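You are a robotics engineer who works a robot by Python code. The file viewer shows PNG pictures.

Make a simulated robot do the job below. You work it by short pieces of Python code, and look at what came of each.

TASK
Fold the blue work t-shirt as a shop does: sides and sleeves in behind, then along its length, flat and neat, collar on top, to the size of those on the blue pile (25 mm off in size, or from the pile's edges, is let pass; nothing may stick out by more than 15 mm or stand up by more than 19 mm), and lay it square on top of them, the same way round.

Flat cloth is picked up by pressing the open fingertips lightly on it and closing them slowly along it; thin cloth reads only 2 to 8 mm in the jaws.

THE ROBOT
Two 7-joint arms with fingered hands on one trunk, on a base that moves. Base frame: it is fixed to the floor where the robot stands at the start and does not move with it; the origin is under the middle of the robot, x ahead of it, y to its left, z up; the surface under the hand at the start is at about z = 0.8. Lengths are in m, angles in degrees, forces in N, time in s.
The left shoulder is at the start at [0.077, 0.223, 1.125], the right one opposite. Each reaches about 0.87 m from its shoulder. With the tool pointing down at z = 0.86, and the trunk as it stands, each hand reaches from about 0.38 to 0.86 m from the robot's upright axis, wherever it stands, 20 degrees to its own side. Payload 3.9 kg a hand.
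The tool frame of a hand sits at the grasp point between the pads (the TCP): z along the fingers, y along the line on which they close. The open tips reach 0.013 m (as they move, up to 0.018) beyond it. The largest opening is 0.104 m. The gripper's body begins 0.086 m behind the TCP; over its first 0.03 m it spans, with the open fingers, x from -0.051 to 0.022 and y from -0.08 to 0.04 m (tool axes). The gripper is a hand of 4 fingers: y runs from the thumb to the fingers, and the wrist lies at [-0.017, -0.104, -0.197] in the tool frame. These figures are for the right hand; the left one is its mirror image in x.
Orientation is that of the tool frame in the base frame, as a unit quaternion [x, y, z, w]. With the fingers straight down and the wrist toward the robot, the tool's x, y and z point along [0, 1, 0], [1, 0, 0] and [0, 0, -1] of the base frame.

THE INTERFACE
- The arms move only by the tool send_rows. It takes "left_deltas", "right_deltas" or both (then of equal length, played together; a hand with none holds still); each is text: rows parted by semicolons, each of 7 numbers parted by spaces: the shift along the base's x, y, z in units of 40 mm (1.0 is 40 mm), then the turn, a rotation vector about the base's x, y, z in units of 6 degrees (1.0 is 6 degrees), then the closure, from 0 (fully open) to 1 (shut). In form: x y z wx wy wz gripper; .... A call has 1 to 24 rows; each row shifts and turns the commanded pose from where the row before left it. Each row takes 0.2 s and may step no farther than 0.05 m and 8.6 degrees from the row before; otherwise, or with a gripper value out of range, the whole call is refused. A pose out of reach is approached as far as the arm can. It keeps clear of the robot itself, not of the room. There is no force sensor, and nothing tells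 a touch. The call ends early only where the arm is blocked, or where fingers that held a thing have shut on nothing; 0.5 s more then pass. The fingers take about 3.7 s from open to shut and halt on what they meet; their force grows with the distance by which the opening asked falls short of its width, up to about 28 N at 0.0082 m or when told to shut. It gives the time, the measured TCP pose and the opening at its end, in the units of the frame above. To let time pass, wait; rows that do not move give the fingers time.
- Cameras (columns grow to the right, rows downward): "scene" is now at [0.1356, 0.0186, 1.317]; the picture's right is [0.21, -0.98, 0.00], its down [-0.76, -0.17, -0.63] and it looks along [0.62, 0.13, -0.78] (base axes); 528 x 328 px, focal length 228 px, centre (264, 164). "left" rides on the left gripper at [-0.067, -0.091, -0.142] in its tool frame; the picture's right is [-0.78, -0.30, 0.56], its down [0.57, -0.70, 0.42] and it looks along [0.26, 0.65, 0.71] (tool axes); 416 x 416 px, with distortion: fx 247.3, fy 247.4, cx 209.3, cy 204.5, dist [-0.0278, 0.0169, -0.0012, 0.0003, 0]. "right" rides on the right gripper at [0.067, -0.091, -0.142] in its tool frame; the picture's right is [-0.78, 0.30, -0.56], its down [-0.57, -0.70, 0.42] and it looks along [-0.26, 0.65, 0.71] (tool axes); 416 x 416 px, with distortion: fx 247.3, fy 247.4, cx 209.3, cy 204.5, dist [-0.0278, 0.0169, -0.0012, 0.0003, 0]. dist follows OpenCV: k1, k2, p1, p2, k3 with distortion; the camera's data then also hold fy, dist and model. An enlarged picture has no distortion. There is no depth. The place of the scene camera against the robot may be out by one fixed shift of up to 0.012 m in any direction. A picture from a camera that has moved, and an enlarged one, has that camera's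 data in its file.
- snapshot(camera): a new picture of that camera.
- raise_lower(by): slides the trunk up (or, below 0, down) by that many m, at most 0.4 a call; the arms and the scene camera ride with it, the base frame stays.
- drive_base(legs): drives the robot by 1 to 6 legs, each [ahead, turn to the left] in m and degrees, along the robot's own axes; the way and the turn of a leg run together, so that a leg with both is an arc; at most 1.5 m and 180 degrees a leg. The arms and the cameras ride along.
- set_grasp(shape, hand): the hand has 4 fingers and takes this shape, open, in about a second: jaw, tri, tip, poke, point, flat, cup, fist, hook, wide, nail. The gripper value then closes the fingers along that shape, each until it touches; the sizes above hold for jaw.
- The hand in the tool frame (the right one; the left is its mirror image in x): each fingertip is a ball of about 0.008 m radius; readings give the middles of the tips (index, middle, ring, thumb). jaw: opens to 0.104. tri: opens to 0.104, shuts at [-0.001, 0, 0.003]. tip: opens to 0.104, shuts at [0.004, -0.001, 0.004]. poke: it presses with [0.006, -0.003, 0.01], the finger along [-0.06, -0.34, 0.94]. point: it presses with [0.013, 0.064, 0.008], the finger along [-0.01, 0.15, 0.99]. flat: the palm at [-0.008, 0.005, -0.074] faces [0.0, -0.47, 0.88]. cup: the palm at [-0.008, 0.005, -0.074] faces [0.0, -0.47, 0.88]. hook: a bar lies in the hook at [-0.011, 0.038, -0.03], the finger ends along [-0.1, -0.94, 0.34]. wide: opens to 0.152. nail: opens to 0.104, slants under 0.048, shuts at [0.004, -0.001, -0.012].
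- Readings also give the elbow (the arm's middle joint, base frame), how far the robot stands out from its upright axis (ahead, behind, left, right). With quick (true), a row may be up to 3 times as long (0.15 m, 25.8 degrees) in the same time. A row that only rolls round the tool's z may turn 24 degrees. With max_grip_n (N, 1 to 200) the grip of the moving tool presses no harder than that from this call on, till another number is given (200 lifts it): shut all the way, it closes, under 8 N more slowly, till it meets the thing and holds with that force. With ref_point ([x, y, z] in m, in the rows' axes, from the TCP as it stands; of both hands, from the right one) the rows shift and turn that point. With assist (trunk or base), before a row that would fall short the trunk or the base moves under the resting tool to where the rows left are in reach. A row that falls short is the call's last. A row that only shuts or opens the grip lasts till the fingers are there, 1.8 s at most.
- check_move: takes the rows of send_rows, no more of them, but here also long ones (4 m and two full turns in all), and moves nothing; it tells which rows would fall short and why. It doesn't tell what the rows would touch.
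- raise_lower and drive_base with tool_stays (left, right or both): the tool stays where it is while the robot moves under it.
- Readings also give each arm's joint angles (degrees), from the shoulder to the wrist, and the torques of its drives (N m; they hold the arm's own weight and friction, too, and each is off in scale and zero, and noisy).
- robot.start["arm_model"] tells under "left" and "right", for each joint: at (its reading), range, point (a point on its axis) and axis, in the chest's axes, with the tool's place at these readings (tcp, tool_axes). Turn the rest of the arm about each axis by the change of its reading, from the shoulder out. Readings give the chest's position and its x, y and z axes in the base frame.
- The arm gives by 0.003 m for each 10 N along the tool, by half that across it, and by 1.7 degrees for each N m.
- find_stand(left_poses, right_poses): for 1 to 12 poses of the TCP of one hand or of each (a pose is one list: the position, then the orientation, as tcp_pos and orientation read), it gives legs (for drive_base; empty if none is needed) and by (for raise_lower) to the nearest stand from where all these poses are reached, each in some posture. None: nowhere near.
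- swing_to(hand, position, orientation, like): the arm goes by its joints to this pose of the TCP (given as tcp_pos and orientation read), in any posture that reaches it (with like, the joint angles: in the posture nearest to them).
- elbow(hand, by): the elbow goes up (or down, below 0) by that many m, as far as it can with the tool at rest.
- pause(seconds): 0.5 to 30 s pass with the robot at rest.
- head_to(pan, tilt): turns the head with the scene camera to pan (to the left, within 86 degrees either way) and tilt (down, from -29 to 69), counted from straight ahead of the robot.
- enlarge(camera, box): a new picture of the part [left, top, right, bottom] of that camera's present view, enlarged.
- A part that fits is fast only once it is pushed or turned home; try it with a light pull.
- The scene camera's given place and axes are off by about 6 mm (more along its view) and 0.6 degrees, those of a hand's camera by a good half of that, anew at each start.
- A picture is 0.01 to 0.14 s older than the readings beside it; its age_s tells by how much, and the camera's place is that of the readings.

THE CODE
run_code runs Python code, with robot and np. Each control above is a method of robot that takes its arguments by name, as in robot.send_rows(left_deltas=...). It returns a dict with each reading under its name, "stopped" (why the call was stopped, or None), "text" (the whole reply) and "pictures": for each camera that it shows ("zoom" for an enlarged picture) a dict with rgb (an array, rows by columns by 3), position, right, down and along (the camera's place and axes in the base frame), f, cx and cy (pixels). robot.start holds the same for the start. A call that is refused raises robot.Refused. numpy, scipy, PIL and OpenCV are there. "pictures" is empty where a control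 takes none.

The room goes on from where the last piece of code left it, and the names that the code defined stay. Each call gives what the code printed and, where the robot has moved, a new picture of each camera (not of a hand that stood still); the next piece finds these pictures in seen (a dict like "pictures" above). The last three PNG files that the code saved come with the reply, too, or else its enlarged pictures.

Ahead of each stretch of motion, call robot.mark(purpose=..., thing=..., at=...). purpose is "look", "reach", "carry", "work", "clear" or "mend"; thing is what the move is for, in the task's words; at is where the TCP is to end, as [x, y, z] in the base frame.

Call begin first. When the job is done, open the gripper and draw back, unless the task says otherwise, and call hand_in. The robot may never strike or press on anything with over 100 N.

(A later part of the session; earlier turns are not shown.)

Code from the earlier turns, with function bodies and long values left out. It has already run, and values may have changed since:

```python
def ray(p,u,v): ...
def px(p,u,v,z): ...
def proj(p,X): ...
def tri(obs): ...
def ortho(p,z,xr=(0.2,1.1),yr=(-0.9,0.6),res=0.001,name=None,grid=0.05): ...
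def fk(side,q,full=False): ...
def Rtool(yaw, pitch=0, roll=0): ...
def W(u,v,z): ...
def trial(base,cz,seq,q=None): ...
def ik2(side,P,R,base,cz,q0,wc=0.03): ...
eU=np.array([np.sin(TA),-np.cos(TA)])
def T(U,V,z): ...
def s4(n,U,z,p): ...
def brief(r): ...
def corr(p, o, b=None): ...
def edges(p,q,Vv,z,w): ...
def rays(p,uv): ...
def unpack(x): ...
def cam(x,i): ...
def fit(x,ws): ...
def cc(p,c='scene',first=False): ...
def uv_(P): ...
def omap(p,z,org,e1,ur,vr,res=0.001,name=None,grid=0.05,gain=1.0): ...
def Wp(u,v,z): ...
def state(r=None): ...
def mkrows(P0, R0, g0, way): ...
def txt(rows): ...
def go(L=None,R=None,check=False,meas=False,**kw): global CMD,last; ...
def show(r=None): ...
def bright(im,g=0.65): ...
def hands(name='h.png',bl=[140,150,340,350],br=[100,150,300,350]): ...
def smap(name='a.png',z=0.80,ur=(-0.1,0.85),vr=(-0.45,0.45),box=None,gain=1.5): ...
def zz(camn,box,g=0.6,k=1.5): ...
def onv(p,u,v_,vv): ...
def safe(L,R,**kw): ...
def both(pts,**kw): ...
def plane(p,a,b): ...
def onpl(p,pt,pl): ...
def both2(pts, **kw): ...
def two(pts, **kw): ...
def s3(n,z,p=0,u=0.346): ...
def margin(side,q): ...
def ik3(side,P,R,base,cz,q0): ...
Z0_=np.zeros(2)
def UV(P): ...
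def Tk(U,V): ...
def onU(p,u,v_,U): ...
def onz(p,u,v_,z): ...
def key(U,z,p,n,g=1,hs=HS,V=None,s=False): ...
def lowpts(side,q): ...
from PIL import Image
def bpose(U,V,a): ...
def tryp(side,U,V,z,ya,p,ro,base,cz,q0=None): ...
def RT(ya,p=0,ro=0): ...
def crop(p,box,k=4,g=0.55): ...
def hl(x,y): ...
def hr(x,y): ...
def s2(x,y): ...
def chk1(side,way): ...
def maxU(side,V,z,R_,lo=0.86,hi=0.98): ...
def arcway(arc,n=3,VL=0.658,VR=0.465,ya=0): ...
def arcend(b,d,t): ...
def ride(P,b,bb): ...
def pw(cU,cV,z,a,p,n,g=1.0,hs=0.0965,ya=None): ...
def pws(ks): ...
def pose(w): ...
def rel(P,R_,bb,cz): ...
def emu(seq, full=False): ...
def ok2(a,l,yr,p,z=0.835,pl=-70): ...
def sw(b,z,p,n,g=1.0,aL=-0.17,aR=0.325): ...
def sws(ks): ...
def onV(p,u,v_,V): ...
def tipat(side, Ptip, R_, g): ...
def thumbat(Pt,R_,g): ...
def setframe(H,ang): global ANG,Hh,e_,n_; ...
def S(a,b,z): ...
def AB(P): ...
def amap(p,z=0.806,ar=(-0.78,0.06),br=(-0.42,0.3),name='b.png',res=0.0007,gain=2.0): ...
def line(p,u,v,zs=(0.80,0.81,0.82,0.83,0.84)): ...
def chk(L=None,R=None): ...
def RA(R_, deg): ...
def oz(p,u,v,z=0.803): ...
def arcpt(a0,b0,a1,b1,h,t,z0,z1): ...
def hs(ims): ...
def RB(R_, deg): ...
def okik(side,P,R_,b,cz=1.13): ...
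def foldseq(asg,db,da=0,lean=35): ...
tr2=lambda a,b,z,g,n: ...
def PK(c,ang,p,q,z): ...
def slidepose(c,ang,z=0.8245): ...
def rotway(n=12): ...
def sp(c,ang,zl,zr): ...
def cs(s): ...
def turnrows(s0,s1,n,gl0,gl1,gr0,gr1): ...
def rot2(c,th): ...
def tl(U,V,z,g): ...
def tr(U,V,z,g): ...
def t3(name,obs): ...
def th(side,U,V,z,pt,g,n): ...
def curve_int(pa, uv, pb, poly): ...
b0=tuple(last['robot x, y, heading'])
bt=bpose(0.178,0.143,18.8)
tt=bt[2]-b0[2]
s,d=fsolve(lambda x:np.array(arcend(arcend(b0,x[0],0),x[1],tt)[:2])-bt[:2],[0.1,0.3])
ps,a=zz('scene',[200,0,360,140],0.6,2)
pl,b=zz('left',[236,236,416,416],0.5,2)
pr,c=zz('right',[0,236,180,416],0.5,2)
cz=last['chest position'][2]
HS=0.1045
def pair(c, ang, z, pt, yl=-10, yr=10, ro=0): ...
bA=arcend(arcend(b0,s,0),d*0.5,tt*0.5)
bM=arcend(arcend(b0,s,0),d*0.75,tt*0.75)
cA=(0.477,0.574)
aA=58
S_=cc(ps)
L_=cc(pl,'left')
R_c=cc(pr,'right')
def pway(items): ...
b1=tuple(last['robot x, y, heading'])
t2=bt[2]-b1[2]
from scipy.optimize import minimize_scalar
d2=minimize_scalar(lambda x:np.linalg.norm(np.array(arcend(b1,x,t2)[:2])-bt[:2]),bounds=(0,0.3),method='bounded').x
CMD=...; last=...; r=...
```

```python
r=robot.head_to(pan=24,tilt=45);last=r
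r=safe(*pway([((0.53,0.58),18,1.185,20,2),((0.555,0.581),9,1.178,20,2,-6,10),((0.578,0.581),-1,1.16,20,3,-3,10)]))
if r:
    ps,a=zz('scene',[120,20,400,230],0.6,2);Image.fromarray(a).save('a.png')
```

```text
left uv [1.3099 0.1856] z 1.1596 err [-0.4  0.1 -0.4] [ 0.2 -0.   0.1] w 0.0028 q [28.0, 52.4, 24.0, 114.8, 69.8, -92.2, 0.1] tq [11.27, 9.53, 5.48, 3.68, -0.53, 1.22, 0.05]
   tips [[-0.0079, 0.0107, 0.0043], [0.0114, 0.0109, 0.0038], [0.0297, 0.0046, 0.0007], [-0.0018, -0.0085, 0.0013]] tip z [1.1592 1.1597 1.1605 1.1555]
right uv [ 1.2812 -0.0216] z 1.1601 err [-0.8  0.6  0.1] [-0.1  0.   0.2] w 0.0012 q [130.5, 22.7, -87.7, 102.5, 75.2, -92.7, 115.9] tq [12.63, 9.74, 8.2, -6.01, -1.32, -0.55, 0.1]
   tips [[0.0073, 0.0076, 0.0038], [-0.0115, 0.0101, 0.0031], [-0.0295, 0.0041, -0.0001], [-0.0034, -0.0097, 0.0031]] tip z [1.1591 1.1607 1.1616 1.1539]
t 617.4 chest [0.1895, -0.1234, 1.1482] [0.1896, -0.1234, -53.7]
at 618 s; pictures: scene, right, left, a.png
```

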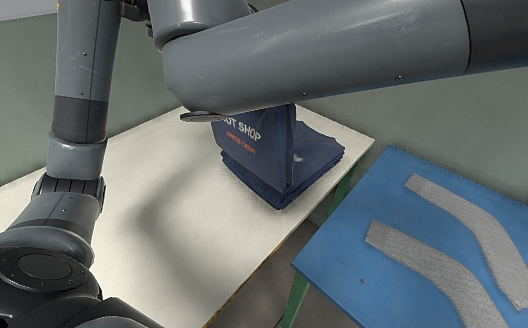

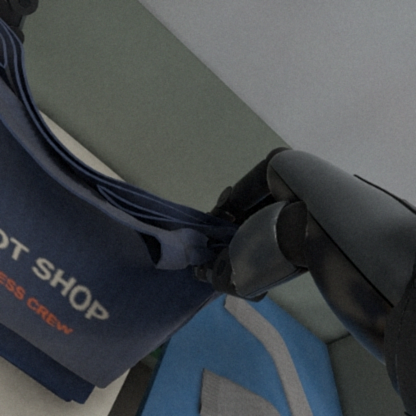

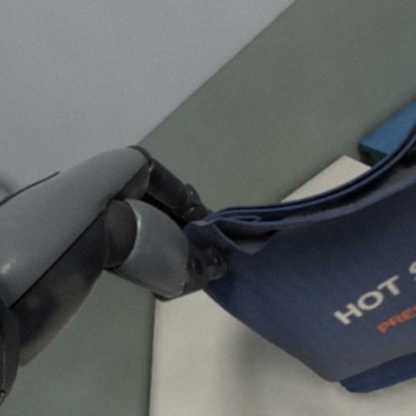

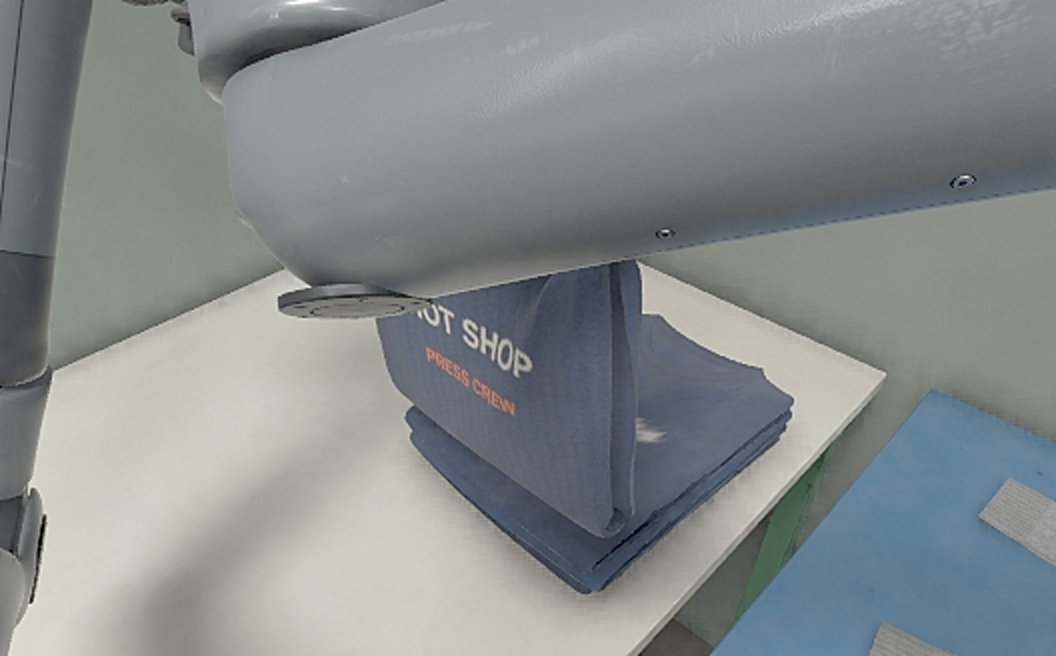

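```python
ps,a=zz('scene',[205,125,345,220],0.55,2);Image.fromarray(a).save('a.png')
pl,b=zz('left',[306,306,416,416],0.45,1.5);pr,c=zz('right',[20,306,130,416],0.45,1.5)
Image.fromarray(np.hstack([b,c])).save('b.png');print(a.shape,b.shape)
```

```text
(656, 1056, 3) (624, 624, 3)
at 618 s; pictures: a.png, b.png
```

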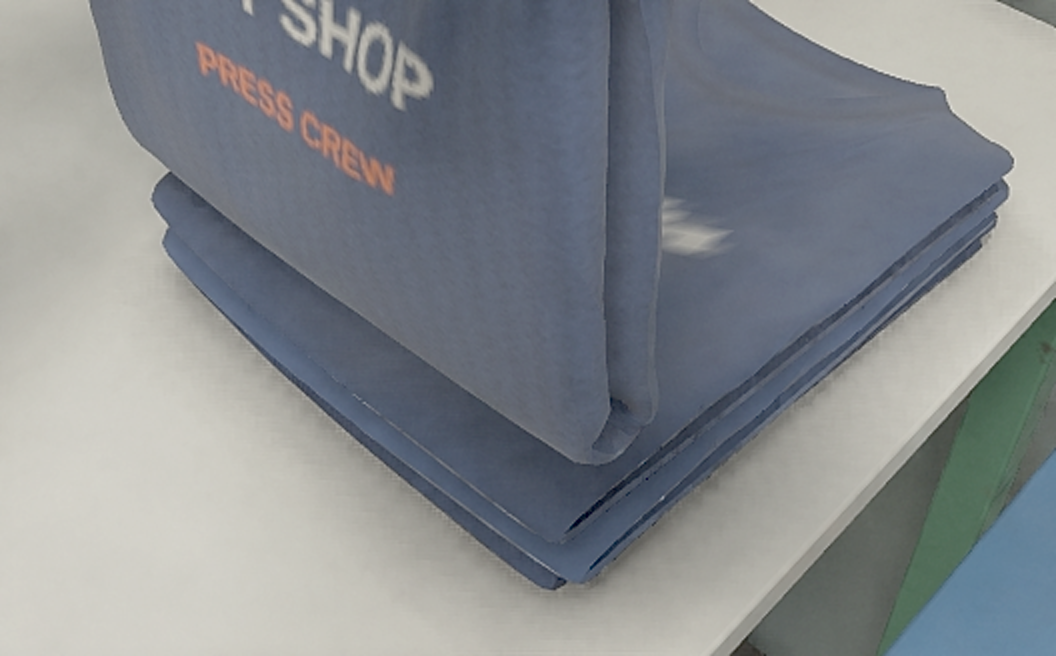

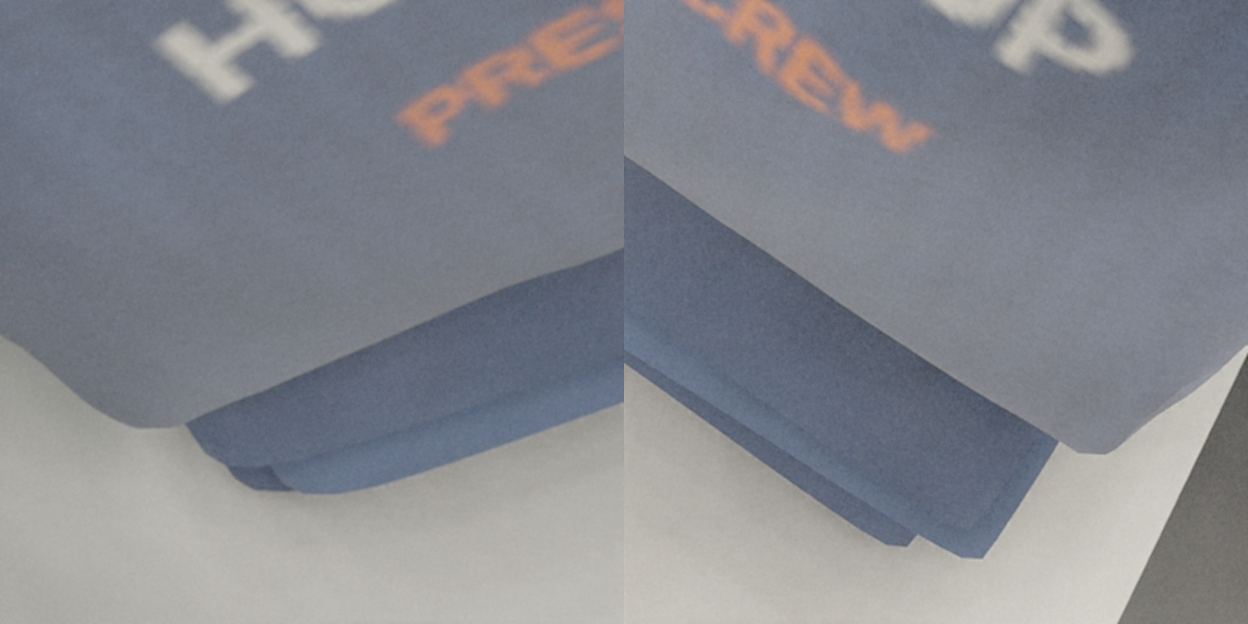

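```python
S_=cc(ps);L_=cc(pl,'left');R_c=cc(pr,'right')
k=2/1.5
def Lp(u,v): return (L_,u*k,v*k)
def Rp(u,v): return (R_c,(u-624)*k,v*k)
t3('foldL',[(S_,128,135),Lp(150,428)]);t3('foldR',[(S_,590,462),Rp(1095,454)])
t3('pileL top',[(S_,153,200),Lp(225,464)]);t3('pileL mid',[(S_,163,243),Lp(305,492)])
t3('pileR top',[(S_,560,541),Rp(968,528)]);t3('pileR mid',[(S_,582,583),Rp(980,558)]);t3('pileR bot',[(S_,555,589),Rp(900,546)])
for z_ in (0.845,0.855):
    print(z_,'sh R',onz(S_,1013/2,160/2,z_),'neck R',onz(S_,941/2,87/2,z_),'edge',onz(S_,800/2,338/2,z_),onz(S_,680/2,438/2,z_),onz(S_,560/2,541/2,z_),onz(S_,153/2,200/2,z_))
```

```text
foldL [0.5887 0.7136 0.8827] [array([-1. ,  0.6]), array([-1.2, -3.9])]
foldR [0.5779 0.4295 0.8997] [array([-3.6,  2.6]), array([ 9. , -8.4])]
pileL top [0.5923 0.7094 0.8417] [array([-1.8,  1. ]), array([-2.2, -6.7])]
pileL mid [0.5869 0.6986 0.8239] [array([-1.7,  1. ]), array([-2.2, -6.5])]
pileR top [0.572  0.4356 0.8505] [array([-3.7,  2.4]), array([ 9.7, -8.6])]
pileR mid [0.5753 0.4251 0.8295] [array([-3.3,  2.1]), array([ 8.3, -7.6])]
pileR bot [0.5763 0.4394 0.8084] [array([-4. ,  2.4]), array([10.5, -9. ])]
0.845 sh R [0.9054 0.4244 0.845 ] neck R [0.9309 0.4806 0.845 ] edge [0.7334 0.4316 0.845 ] [0.6522 0.4351 0.845 ] [0.5788 0.4373 0.845 ] [0.5924 0.7062 0.845 ]
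0.855 sh R [0.8933 0.4205 0.855 ] neck R [0.9183 0.4756 0.855 ] edge [0.7247 0.4275 0.855 ] [0.6451 0.4309 0.855 ] [0.5731 0.4331 0.855 ] [0.5864 0.6967 0.855 ]
at 618 s; pictures: none, as the robot has not moved
```

```python
bb=tuple(last['robot x, y, heading']);cz=last['chest position'][2]
def cen(u): return (u,0.581-(u-0.58)*np.tan(np.radians(3.3)))
lay=[(0.59,1.125,19),(0.615,1.108,18),(0.67,1.075,15),(0.735,1.015,12),(0.795,0.95,8),(0.835,0.90,5),(0.855,0.878,3)]
for dz in (0,0.035,0.07):
    seq=[(bb,cz-dz,*pair(cen(u),-2.5,z_,pt,0,8,0)) for u,z_,pt in lay]
    print(dz,emu(seq))
    for pt,ro,u in ((20,0,0.92),(30,0,0.94),(30,10,0.95),(40,0,0.96)):
        print('   push',pt,ro,u,emu(seq[:-1]+[(bb,cz-dz,*pair(cen(0.85),-2.5,0.88,10,0,8,0)),(bb,cz-dz,*pair(cen(u),-2.5,0.885,pt,3,8,ro))])[:260].replace('\n',' | '))
```

```text
0 left hand would fall short: row 7 (row 7: the arm is stretched; short by 0.004 m and 0.0 degrees; the last pose is in reach with the trunk moved by -0.05 m; with assist t
   push 20 0 0.92 left hand would fall short: row 8 (row 8: the arm is stretched; short by 0.031 m and 5.0 degrees; the last pose is in reach with the trunk moved by -0.15 m; with assist t
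   push 30 0 0.94 left hand would fall short: row 8 (row 8: the arm is stretched; short by 0.038 m and 9.0 degrees; the last pose is in reach with the trunk moved by -0.15 m; with assist t
   push 30 10 0.95 left hand would fall short: row 8 (row 8: the arm is stretched; short by 0.029 m and 7.0 degrees; the last pose is in reach with the trunk moved by -0.1 m; with assist th
   push 40 0 0.96 left hand would fall short: row 8 (row 8: the arm is stretched; short by 0.05 m and 14.0 degrees; the last pose is in reach with the trunk moved by -0.2 m; with assist th | right hand would fall short: row 8 (row 8: joint 3 at its end (1 is at the shoulder); sho
0.035 every row is in reach
   push 20 0 0.92 left hand would fall short: row 8 (row 8: the arm is stretched; short by 0.019 m and 3.0 degrees; the last pose is in reach with the trunk moved by -0.1 m; with assist th
   push 30 0 0.94 left hand would fall short: row 8 (row 8: the arm is stretched; short by 0.021 m and 4.0 degrees; the last pose is in reach with the trunk moved by -0.1 m; with assist th
   push 30 10 0.95 left hand would fall short: row 8 (row 8: the arm is stretched; short by 0.01 m and 2.0 degrees; the last pose is in reach with the trunk moved by -0.05 m; with assist th
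   push 40 0 0.96 left hand would fall short: row 8 (row 8: the arm is stretched; short by 0.034 m and 10.0 degrees; the last pose is in reach with the trunk moved by -0.15 m; with assist 
0.07 every row is in reach
   push 20 0 0.92 left hand would fall short: row 8 (row 8: the arm is stretched; short by 0.01 m and 1.0 degrees; no clear posture reaches the last pose from here; it does with the base 0
   push 30 0 0.94 left hand would fall short: row 8 (row 8: the arm is stretched; short by 0.009 m and 2.0 degrees; the last pose is in reach with the trunk moved by -0.05 m; with assist t
   push 30 10 0.95 every row is in reach
   push 40 0 0.96 left hand would fall short: row 8 (row 8: the arm is stretched; short by 0.021 m and 6.0 degrees; the last pose is in reach with the trunk moved by -0.1 m; with assist th
at 618 s; pictures: scene
```

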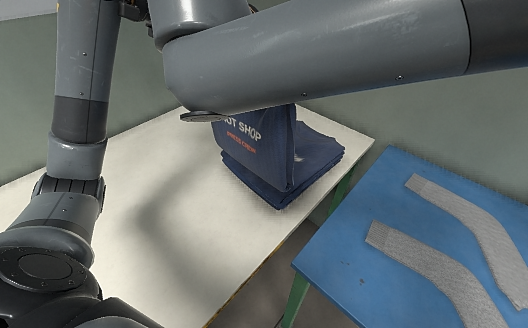

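```python
r=robot.raise_lower(by=-0.03);last=r
for k_ in CMD: CMD[k_]=(CMD[k_][0]+[0,0,-0.03],CMD[k_][1])
r=safe(*pway([(cen(0.59),-2,1.118,19,2,-2,9),(cen(0.615),-2.5,1.103,18,2,-1,8),(cen(0.67),-2.5,1.07,15,3,0,8),(cen(0.735),-2.5,1.02,12,4,0,8)]))
if r:
    ps,a=zz('scene',[190,90,370,230],0.55,2);Image.fromarray(a).save('a.png')
```

```text
left uv [1.4684 0.1576] z 1.0204 err [-0.3 -0.9  0.4] [-0.1 -0.  -0.1] w 0.0028 q [43.8, 44.8, -5.3, 88.8, 55.1, -77.5, -2.4] tq [16.9, 8.0, 6.45, 5.45, -0.71, 0.96, 0.08]
   tips [[-0.0079, 0.0107, 0.0043], [0.0114, 0.0109, 0.0038], [0.0297, 0.0046, 0.0007], [-0.0018, -0.0085, 0.0013]] tip z [1.0185 1.019  1.0207 1.0173]
right uv [ 1.4337 -0.048 ] z 1.0198 err [-0.2  0.5 -0.2] [-0.2 -0.1  0.1] w 0.0012 q [115.2, 23.1, -99.3, 88.1, 67.8, -77.0, 108.0] tq [17.93, 8.3, 8.78, -5.29, -1.23, -0.43, 0.1]
   tips [[0.0071, 0.0066, 0.004], [-0.0111, 0.0099, 0.0024], [-0.0295, 0.0041, -0.0001], [-0.0034, -0.0097, 0.0031]] tip z [1.0173 1.0195 1.0208 1.0147]
t 622.9 chest [0.1901, -0.1238, 1.1181] [0.1896, -0.1234, -53.7]
at 623 s; pictures: scene, right, left, a.png
```

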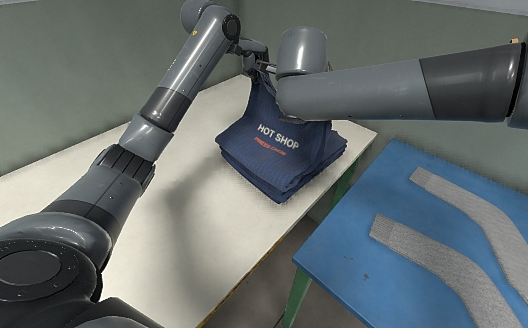

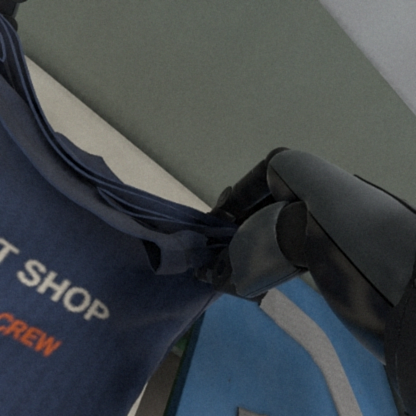

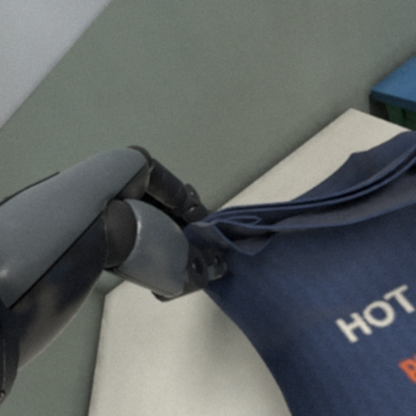

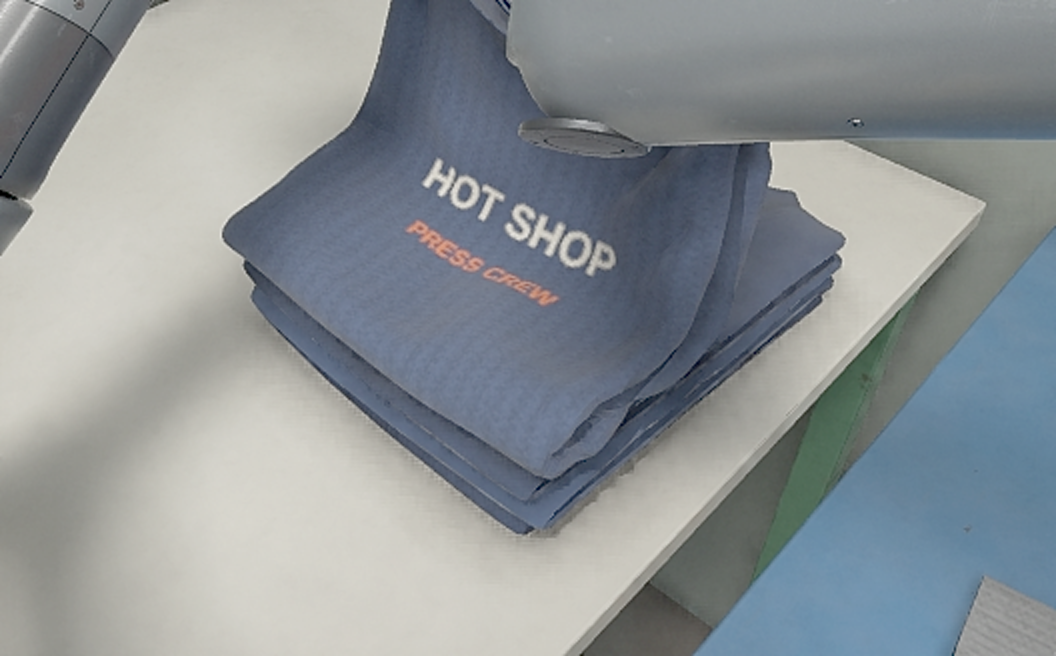

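```python
r=safe(*pway([(cen(0.775),-2.5,0.995,9,2,0,8),(cen(0.81),-2.5,0.968,7,2,0,8)]))
r=robot.raise_lower(by=-0.045);last=r
for k_ in CMD: CMD[k_]=(CMD[k_][0]+[0,0,-0.045],CMD[k_][1])
r=safe(*pway([(cen(0.838),-2.5,0.902,4,3,0,8)]))
if r:
    ps,a=zz('scene',[190,70,370,210],0.55,2);Image.fromarray(a).save('a.png')
```

```text
left uv [1.5429 0.1443] z 0.9683 err [-0.3 -1.4  0.3] [-0.1  0.1 -0.1] w 0.0028 q [57.4, 37.1, -15.9, 63.5, 52.2, -70.6, -8.1] tq [20.67, 7.11, 4.89, 6.5, -0.59, 1.0, -0.06]
   tips [[-0.0083, 0.0097, 0.0037], [0.0114, 0.0109, 0.0038], [0.0297, 0.0046, 0.0007], [-0.001, -0.0084, 0.0018]] tip z [0.9658 0.9658 0.9681 0.9655]
right uv [ 1.5087 -0.062 ] z 0.9672 err [-0.6 -0.8 -0.8] [-0.2  0.3  0.1] w 0.0012 q [107.2, 19.1, -102.0, 71.4, 69.5, -67.8, 96.8] tq [19.76, 7.22, 8.23, -4.98, -1.21, -0.19, 0.15]
   tips [[0.0071, 0.0066, 0.004], [-0.0111, 0.0099, 0.0024], [-0.0295, 0.0041, -0.0001], [-0.0034, -0.0097, 0.0031]] tip z [0.964  0.9661 0.968  0.963 ]
t 627.2 chest [0.1899, -0.1237, 1.1181] [0.1896, -0.1234, -53.7]
left uv [1.5699 0.1395] z 0.9022 err [-0.5 -0.9  0.2] [ 0.1 -0.2 -0. ] w 0.0028 q [65.8, 32.5, -20.2, 47.1, 52.5, -67.1, -12.5] tq [21.29, 7.22, 4.32, 6.54, -0.58, 0.81, 0.0]
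   tips [[-0.0083, 0.0097, 0.0037], [0.0114, 0.0109, 0.0038], [0.0297, 0.0046, 0.0007], [-0.001, -0.0084, 0.0018]] tip z [0.8992 0.8992 0.9019 0.8998]
right uv [ 1.5359 -0.0666] z 0.9023 err [-0.4 -0.4  0.3] [-0.3 -0.2  0.2] w 0.0012 q [103.7, 15.8, -101.8, 61.5, 72.4, -64.6, 89.9] tq [20.84, 7.81, 7.27, -5.19, -1.18, -0.1, 0.1]
   tips [[0.0071, 0.0066, 0.004], [-0.0111, 0.0099, 0.0024], [-0.0295, 0.0041, -0.0001], [-0.0034, -0.0097, 0.0031]] tip z [0.8988 0.9006 0.9027 0.8985]
t 630.2 chest [0.1901, -0.1233, 1.0734] [0.1896, -0.1234, -53.7]
at 630 s; pictures: scene, right, left, a.png
```

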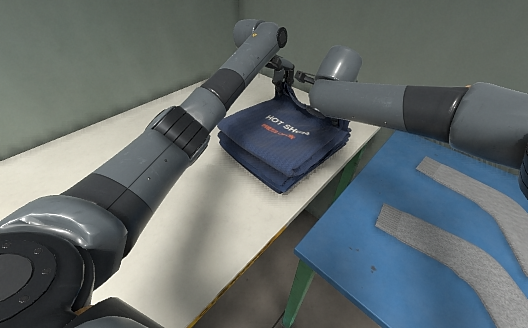

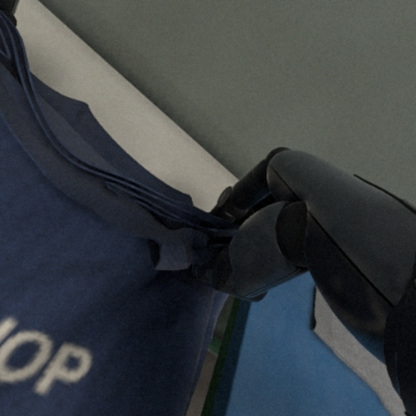

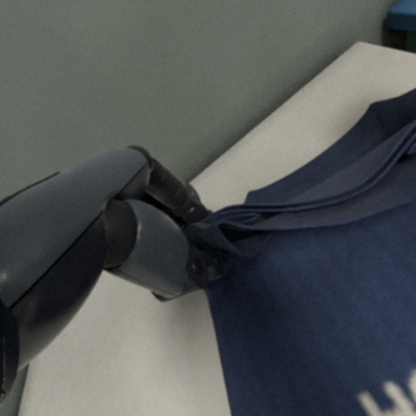

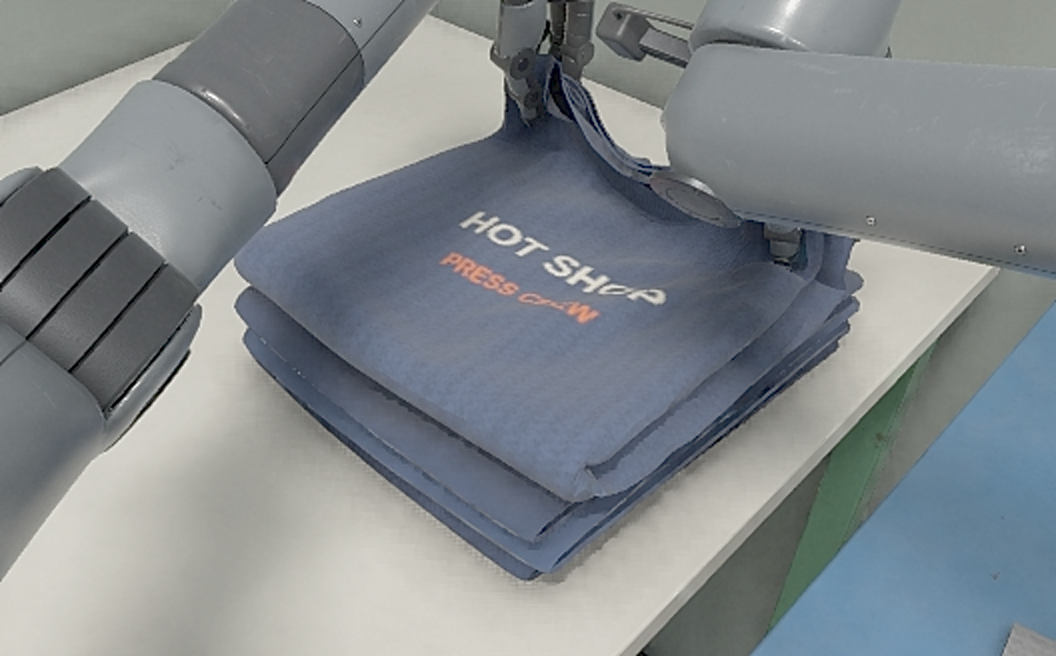

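```python
S_=cc(ps)
print(UV(S_['position']))
for z_ in (0.858,0.868): print(z_,'foldR',onz(S_,582/2,500/2,z_),'foldL',onz(S_,234/2,262/2,z_),'mid',onz(S_,400/2,398/2,z_),'edge R low',onz(S_,700/2,425/2,z_),onz(S_,835/2,308/2,z_))
print('pile',onz(S_,540/2,541/2,0.845),onz(S_,234/2,305/2,0.845),'shR',onz(S_,863/2,285/2,0.845))
pl,b=zz('left',[170,90,416,336],0.45,2);pr,c=zz('right',[20,90,266,336],0.45,2)
Image.fromarray(b).save('b.png');Image.fromarray(c).save('c.png')
L_=cc(pl,'left');R_c=cc(pr,'right')
```

```text
[[0.2874 0.2223 1.2811]]
0.858 foldR [0.6092 0.4311 0.858 ] foldL [0.614  0.7326 0.858 ] mid [0.5977 0.5572 0.858 ] edge R low [0.7005 0.4186 0.858 ] [0.8504 0.4178 0.858 ]
0.868 foldR [0.6016 0.4262 0.868 ] foldL [0.6062 0.7206 0.868 ] mid [0.5904 0.5493 0.868 ] edge R low [0.6907 0.414  0.868 ] [0.8371 0.4132 0.868 ]
pile [0.5811 0.4353 0.845 ] [0.5942 0.7103 0.845 ] shR [0.9035 0.4229 0.845 ]
at 630 s; pictures: b.png, c.png
```

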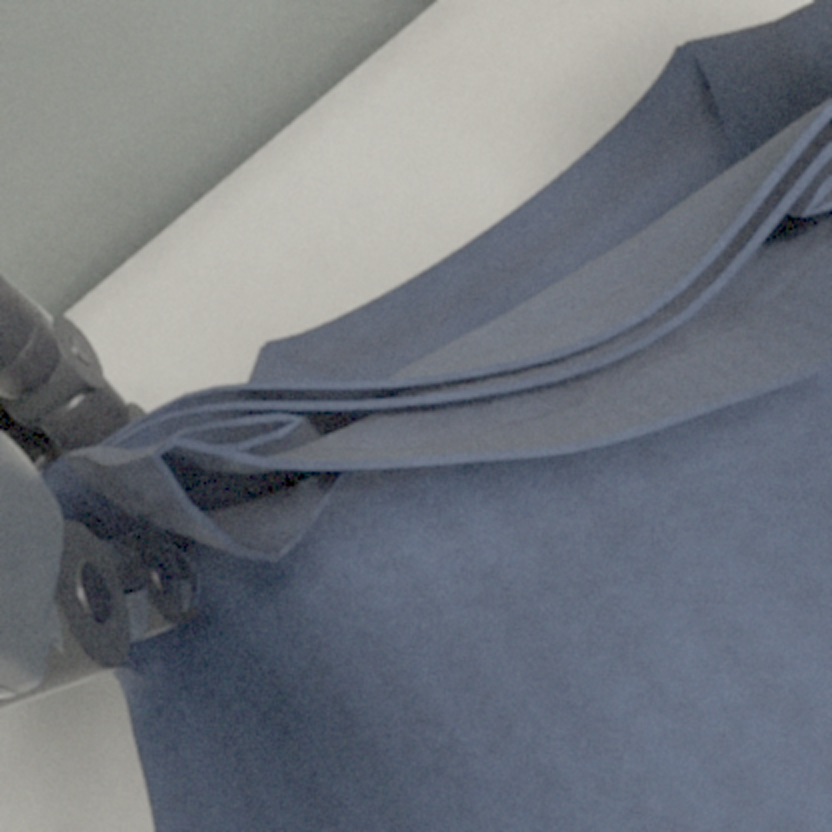

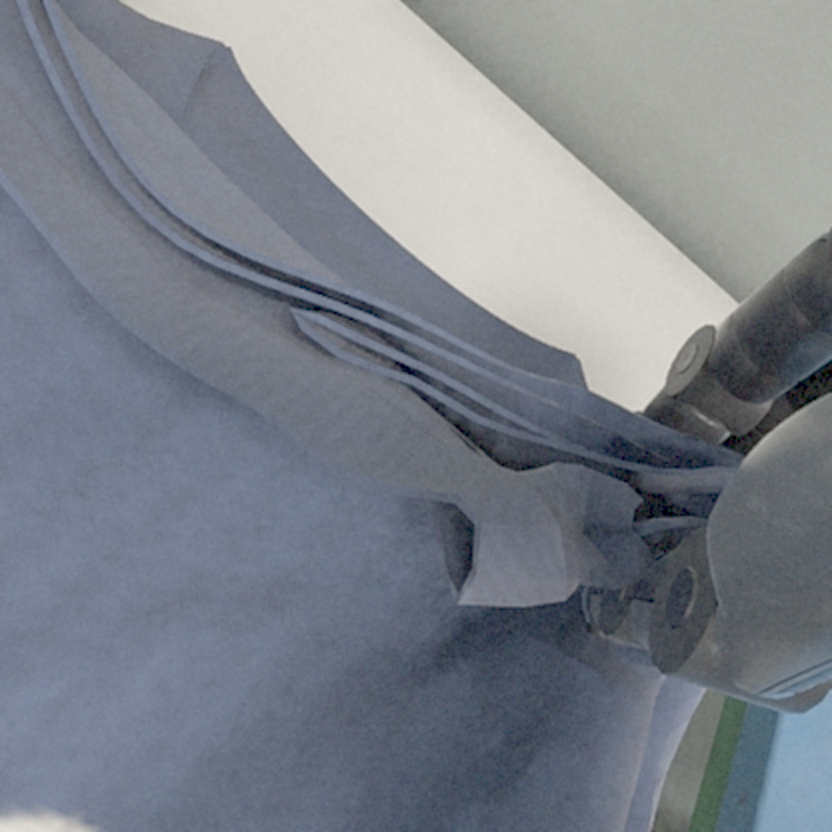

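```python
a_,b_=pair(cen(0.848),-2.5,0.882,5,0,8)
tL=a_[0]+a_[1]@np.array([0,-0.009,0.003]);tR=b_[0]+b_[1]@np.array([0,-0.009,0.003]);print(UV(tL),UV(tR))
tLu=UV(tL)[0];tRu=UV(tR)[0]
def thp(U,V,z,ya,pt,g,n,ro=0):
    R_=RT(ya,pt,ro);return (thumbat(T(U,V,z),R_,g),R_,g,n)
L=[(*a_,1.0,3),thp(tLu[0],tLu[1],0.879,-1,12,0.55,9)]
R=[(*b_,1.0,3),thp(tRu[0],tRu[1],0.879,5.5,12,0.55,9)]
r=safe(L,R)
if r:
    ps,a=zz('scene',[230,70,370,170],0.55,2);Image.fromarray(a).save('a.png')
    pl,b=zz('left',[170,130,416,376],0.45,2);pr,c=zz('right',[20,130,266,376],0.45,2)
    Image.fromarray(b).save('b.png');Image.fromarray(c).save('c.png')
```

```text
[[0.8439 0.6703 0.8782]] [[0.8348 0.4603 0.8782]]
left uv [1.6012 0.1347] z 0.8887 err [-0.9 -0.7  0.1] [ 0.2 -0.   0.2] w 0.0456 q [65.3, 29.9, -19.5, 43.3, 51.9, -56.1, -13.6] tq [21.4, 7.24, 3.78, 7.44, -0.58, 0.84, 0.06]
   tips [[-0.0102, 0.0311, 0.0038], [0.0108, 0.0314, 0.0036], [0.0325, 0.0309, 0.0], [-0.0007, -0.0325, 0.0033]] tip z [0.8913 0.8916 0.8951 0.8788]
right uv [ 1.5679 -0.0694] z 0.889 err [-0.9 -0.8  0.4] [ 0.1 -0.3  0.2] w 0.0484 q [102.3, 13.5, -107.7, 58.1, 65.4, -59.3, 95.5] tq [19.69, 5.87, 6.31, -3.93, -0.68, 0.11, 0.11]
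   tips [[0.0104, 0.0311, 0.0043], [-0.011, 0.0309, 0.0043], [-0.0315, 0.0308, -0.0005], [0.0002, -0.0356, 0.0014]] tip z [0.8913 0.8912 0.8957 0.8802]
t 633.1 chest [0.1897, -0.1236, 1.0728] [0.1896, -0.1234, -53.7]
at 633 s; pictures: scene, right, left, a.png, b.png, c.png
```

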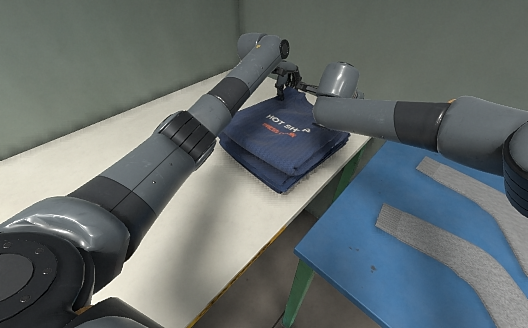

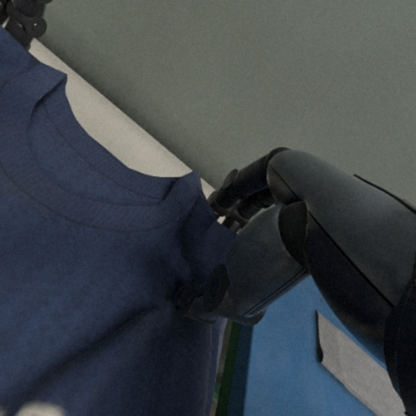

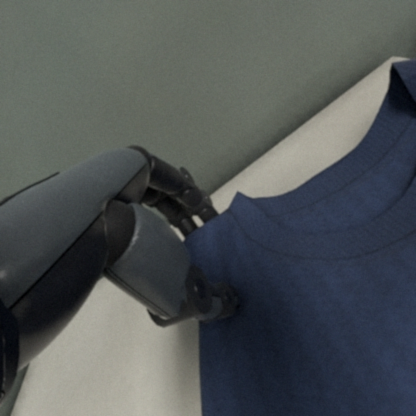

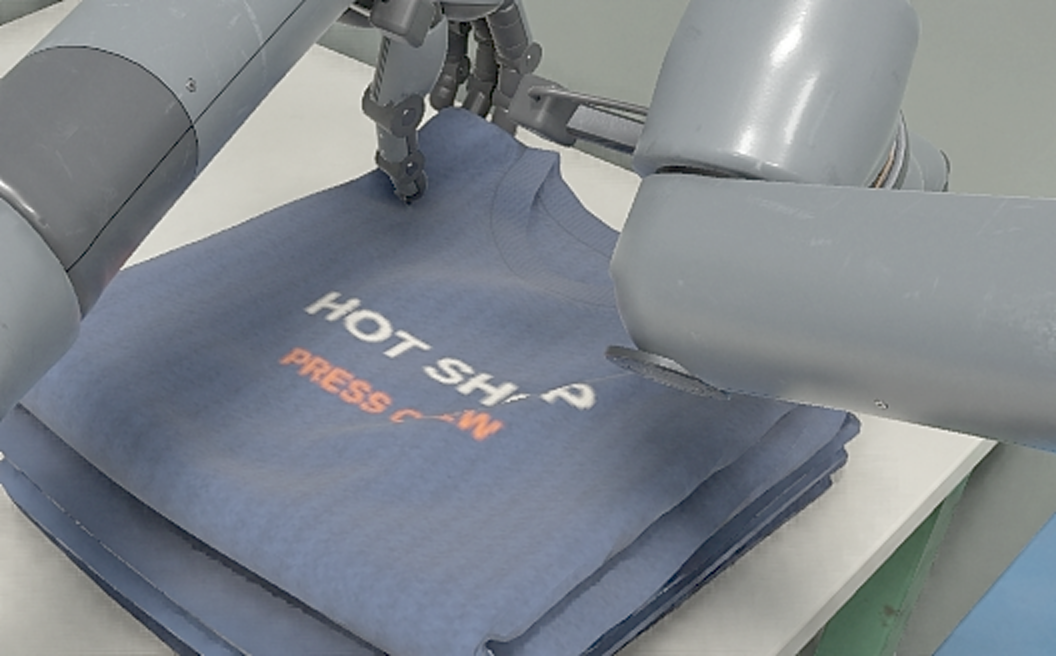

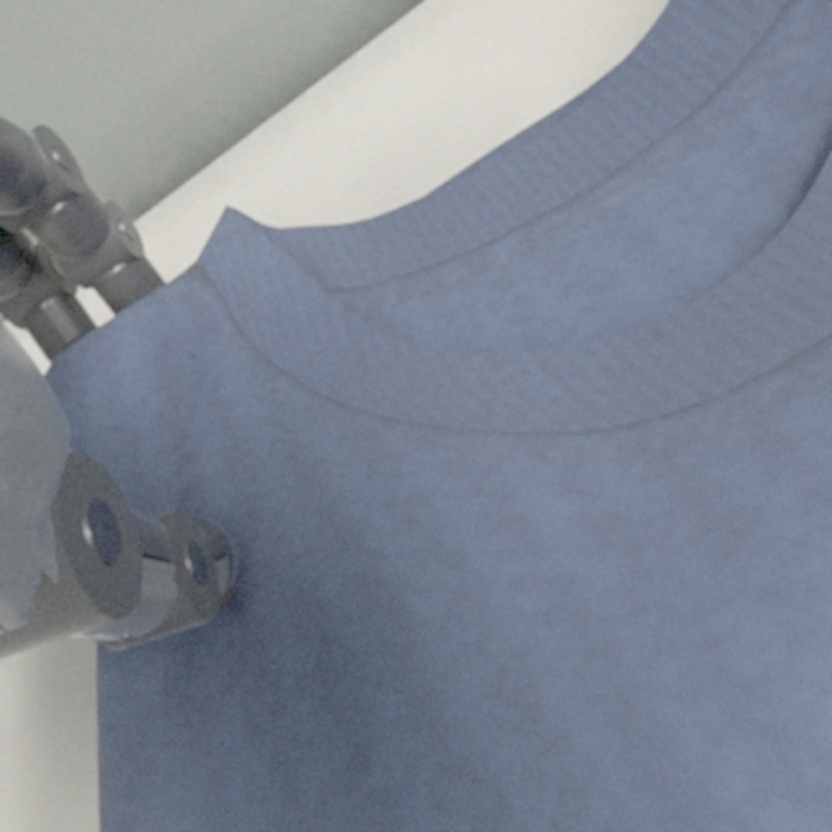

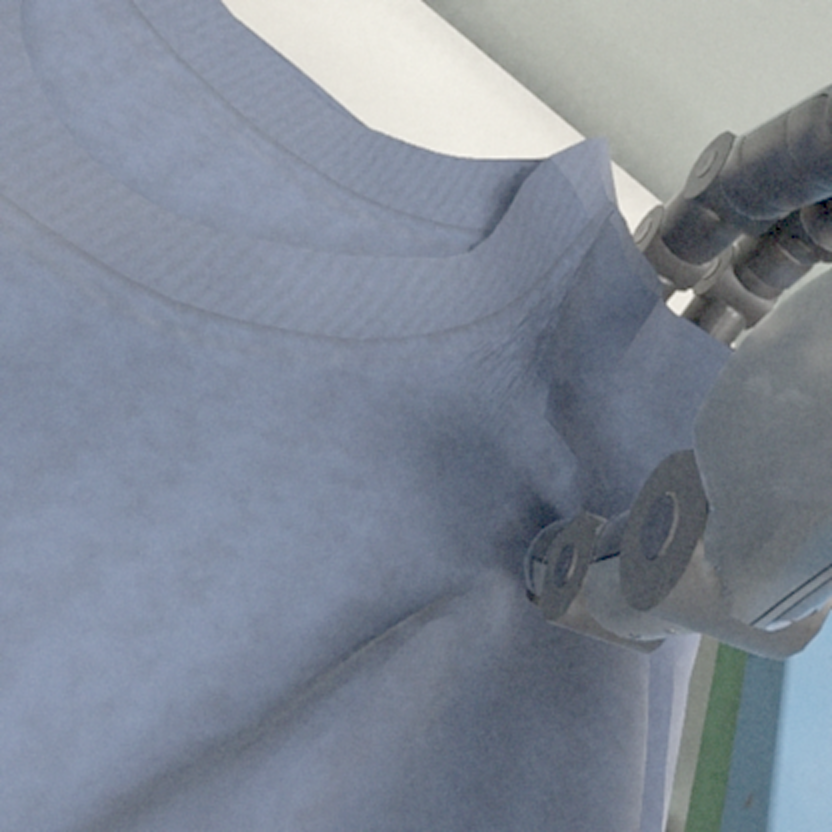

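```python
robot.mark(purpose='clear',thing='blue work t-shirt',at=list(map(float,T(0.87,0.67,0.97))))
L=[thp(tLu[0],tLu[1],0.880,-1,16,0.2,7),thp(tLu[0]-0.004,tLu[1],0.94,0,20,0.17,3)]
R=[thp(tRu[0],tRu[1]-0.006,0.881,5.5,16,0.2,7),thp(tRu[0],tRu[1]-0.008,0.94,5.5,20,0.17,3)]
r=safe(L,R)
if r:
    ps,a=zz('scene',[205,75,365,205],0.55,2);Image.fromarray(a).save('a.png')
    pl,b=zz('left',[140,140,416,416],0.45,2);pr,c=zz('right',[0,140,276,416],0.45,2)
    Image.fromarray(b).save('b.png');Image.fromarray(c).save('c.png')
```

```text
left uv [1.6133 0.134 ] z 0.96 err [-0.9 -0.2 -0.4] [-0.  -0.   0.2] w 0.0852 q [65.1, 32.0, -16.4, 50.8, 50.4, -54.8, -10.0] tq [20.58, 6.56, 4.19, 7.18, -0.57, 1.0, 0.06]
   tips [[-0.0108, 0.052, 0.0041], [0.0103, 0.0512, 0.0045], [0.0342, 0.0494, 0.001], [-0.0002, -0.052, 0.0035]] tip z [0.974  0.9733 0.976  0.9389]
right uv [ 1.5834 -0.0779] z 0.9594 err [-1.2 -0.7 -1. ] [-0.2  0.1 -0. ] w 0.0868 q [107.7, 18.0, -108.4, 63.2, 60.4, -61.4, 98.5] tq [21.23, 7.13, 7.31, -5.55, -1.14, -0.18, 0.11]
   tips [[0.0114, 0.0502, 0.0037], [-0.011, 0.0498, 0.0033], [-0.0346, 0.05, 0.0011], [0.0001, -0.0518, 0.0028]] tip z [0.9732 0.9735 0.9757 0.9389]
t 636.4 chest [0.1896, -0.1235, 1.0735] [0.1896, -0.1234, -53.7]
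at 636 s; pictures: scene, right, left, a.png, b.png, c.png
```

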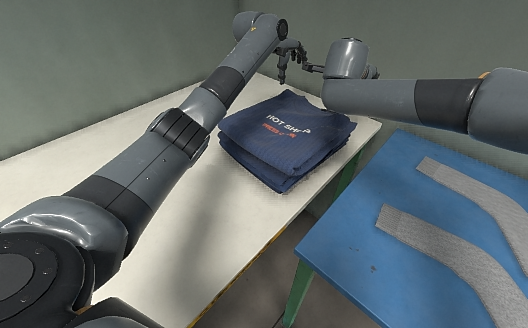

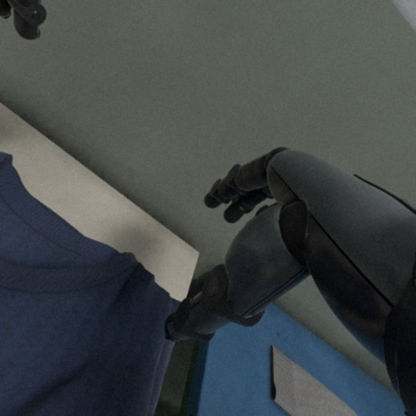

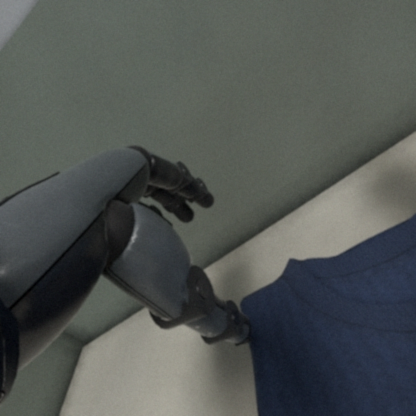

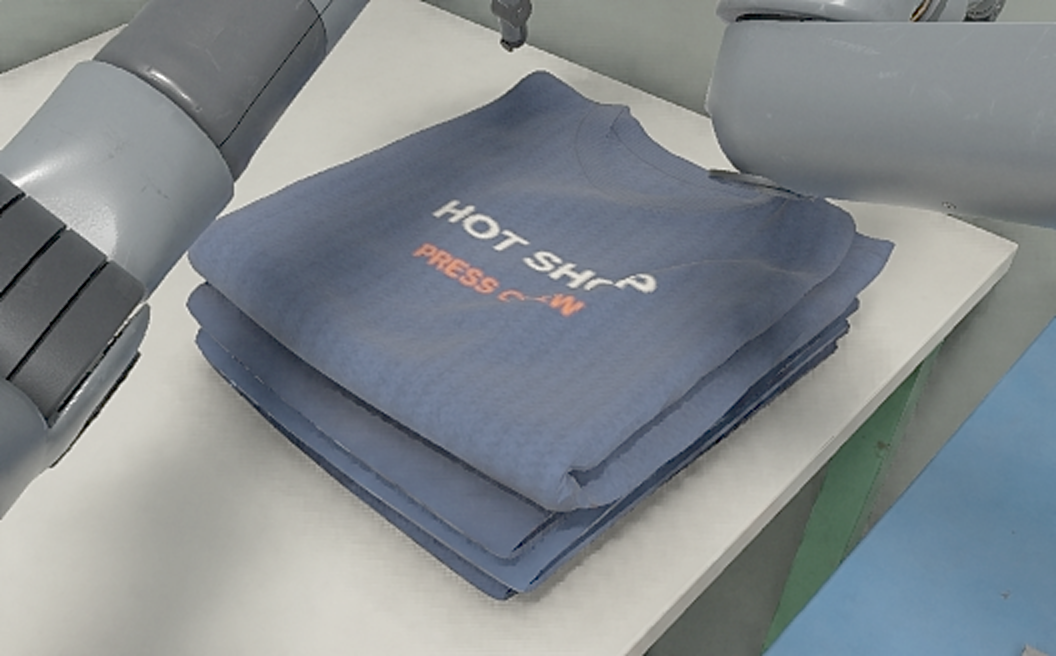

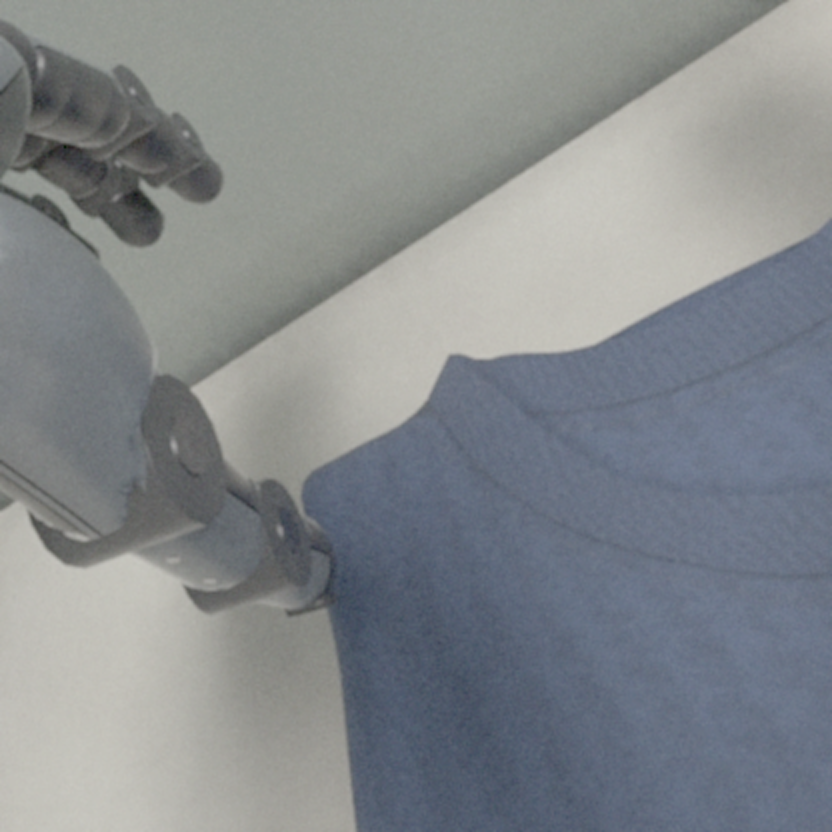

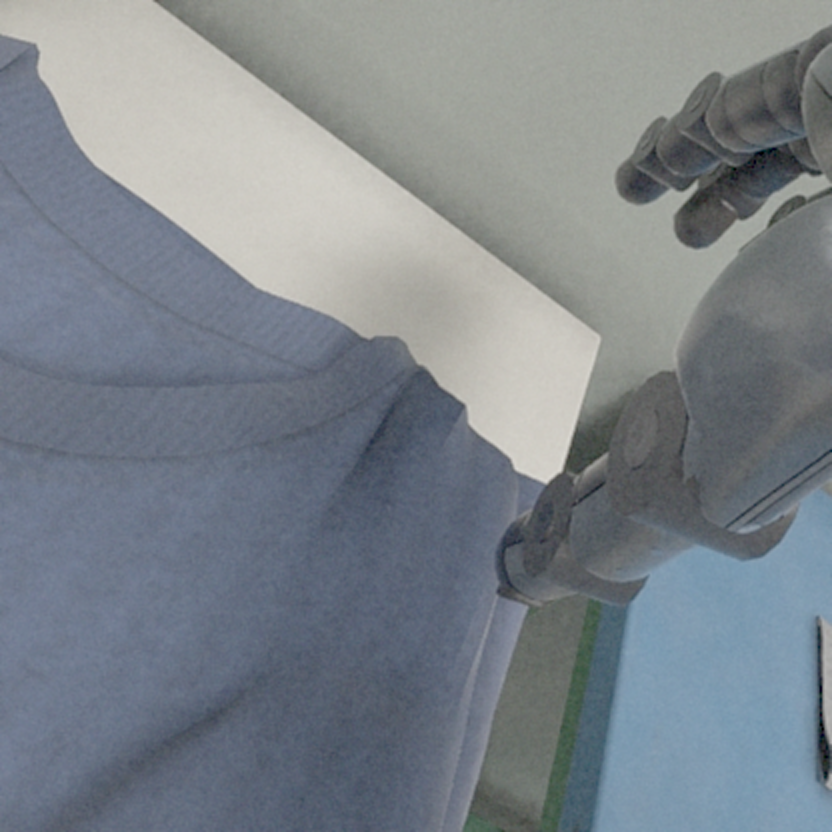

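```python
S_=cc(ps);L_=cc(pl,'left');R_c=cc(pr,'right')
t3('neckL',[(S_,627,105),(L_,455,355),(R_c,37,45)])
t3('neckL LR',[(L_,455,355),(R_c,37,45)])
t3('shL',[(S_,538,70),(L_,305,480)])
t3('collarL',[(S_,596,108),(L_,428,403)])
t3('shR',[(S_,850,214),(R_c,513,465)])
t3('front collar mid',[(L_,790,577),(R_c,130,458)])
im=omap(S_,0.872,Z0_,eU,(0.52,1.0),(0.36,0.80),res=0.0006,name='m.png',gain=1.6)
for z_ in (0.855,0.865,0.875): print(z_,'hemR',onz(S_,894/2,243/2,z_),'hem edge',onz(S_,790/2,362/2,z_),onz(S_,690/2,450/2,z_),'top edge',onz(S_,835/2,270/2,z_),onz(S_,735/2,352/2,z_),onz(S_,640/2,430/2,z_))
p2,a=zz('scene',[290,95,365,150],0.55,2);Image.fromarray(a).save('a.png')
p3,a=zz('scene',[255,150,330,200],0.55,2);Image.fromarray(a).save('b.png')
```

```text
neckL [0.9381 0.6403 0.8664] [array([-2.8,  2.4]), array([ 1.2, -6.3]), array([ 0.2, -2.9])]
neckL LR [0.9442 0.6446 0.8566] [array([-0.7, -1.5]), array([-1.6,  1. ])]
shL [0.9023 0.6954 0.8898] [array([-2.4,  0.5]), array([ 1.8, -5.5])]
collarL [0.9264 0.6574 0.8646] [array([-1.8,  0.9]), array([ 0.3, -4.3])]
shR [0.8905 0.4412 0.8908] [array([-1.9,  1.4]), array([ 3.9, -2.3])]
front collar mid [0.9918 0.5714 0.5484] [array([ -1.2, -24. ]), array([-24.9,   8.4])]
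0.855 hemR [0.9404 0.4244 0.855 ] hem edge [0.7917 0.411  0.855 ] [0.6932 0.4117 0.855 ] top edge [0.8881 0.4369 0.855 ] [0.7774 0.4383 0.855 ] [0.6873 0.4394 0.855 ]
0.865 hemR [0.9251 0.4196 0.865 ] hem edge [0.7799 0.4066 0.865 ] [0.6837 0.4072 0.865 ] top edge [0.874  0.4319 0.865 ] [0.7659 0.4333 0.865 ] [0.6779 0.4343 0.865 ]
0.875 hemR [0.9097 0.4149 0.875 ] hem edge [0.768  0.4022 0.875 ] [0.6742 0.4028 0.875 ] top edge [0.8599 0.4268 0.875 ] [0.7544 0.4282 0.875 ] [0.6685 0.4292 0.875 ]
at 636 s; pictures: m.png, a.png, b.png
```

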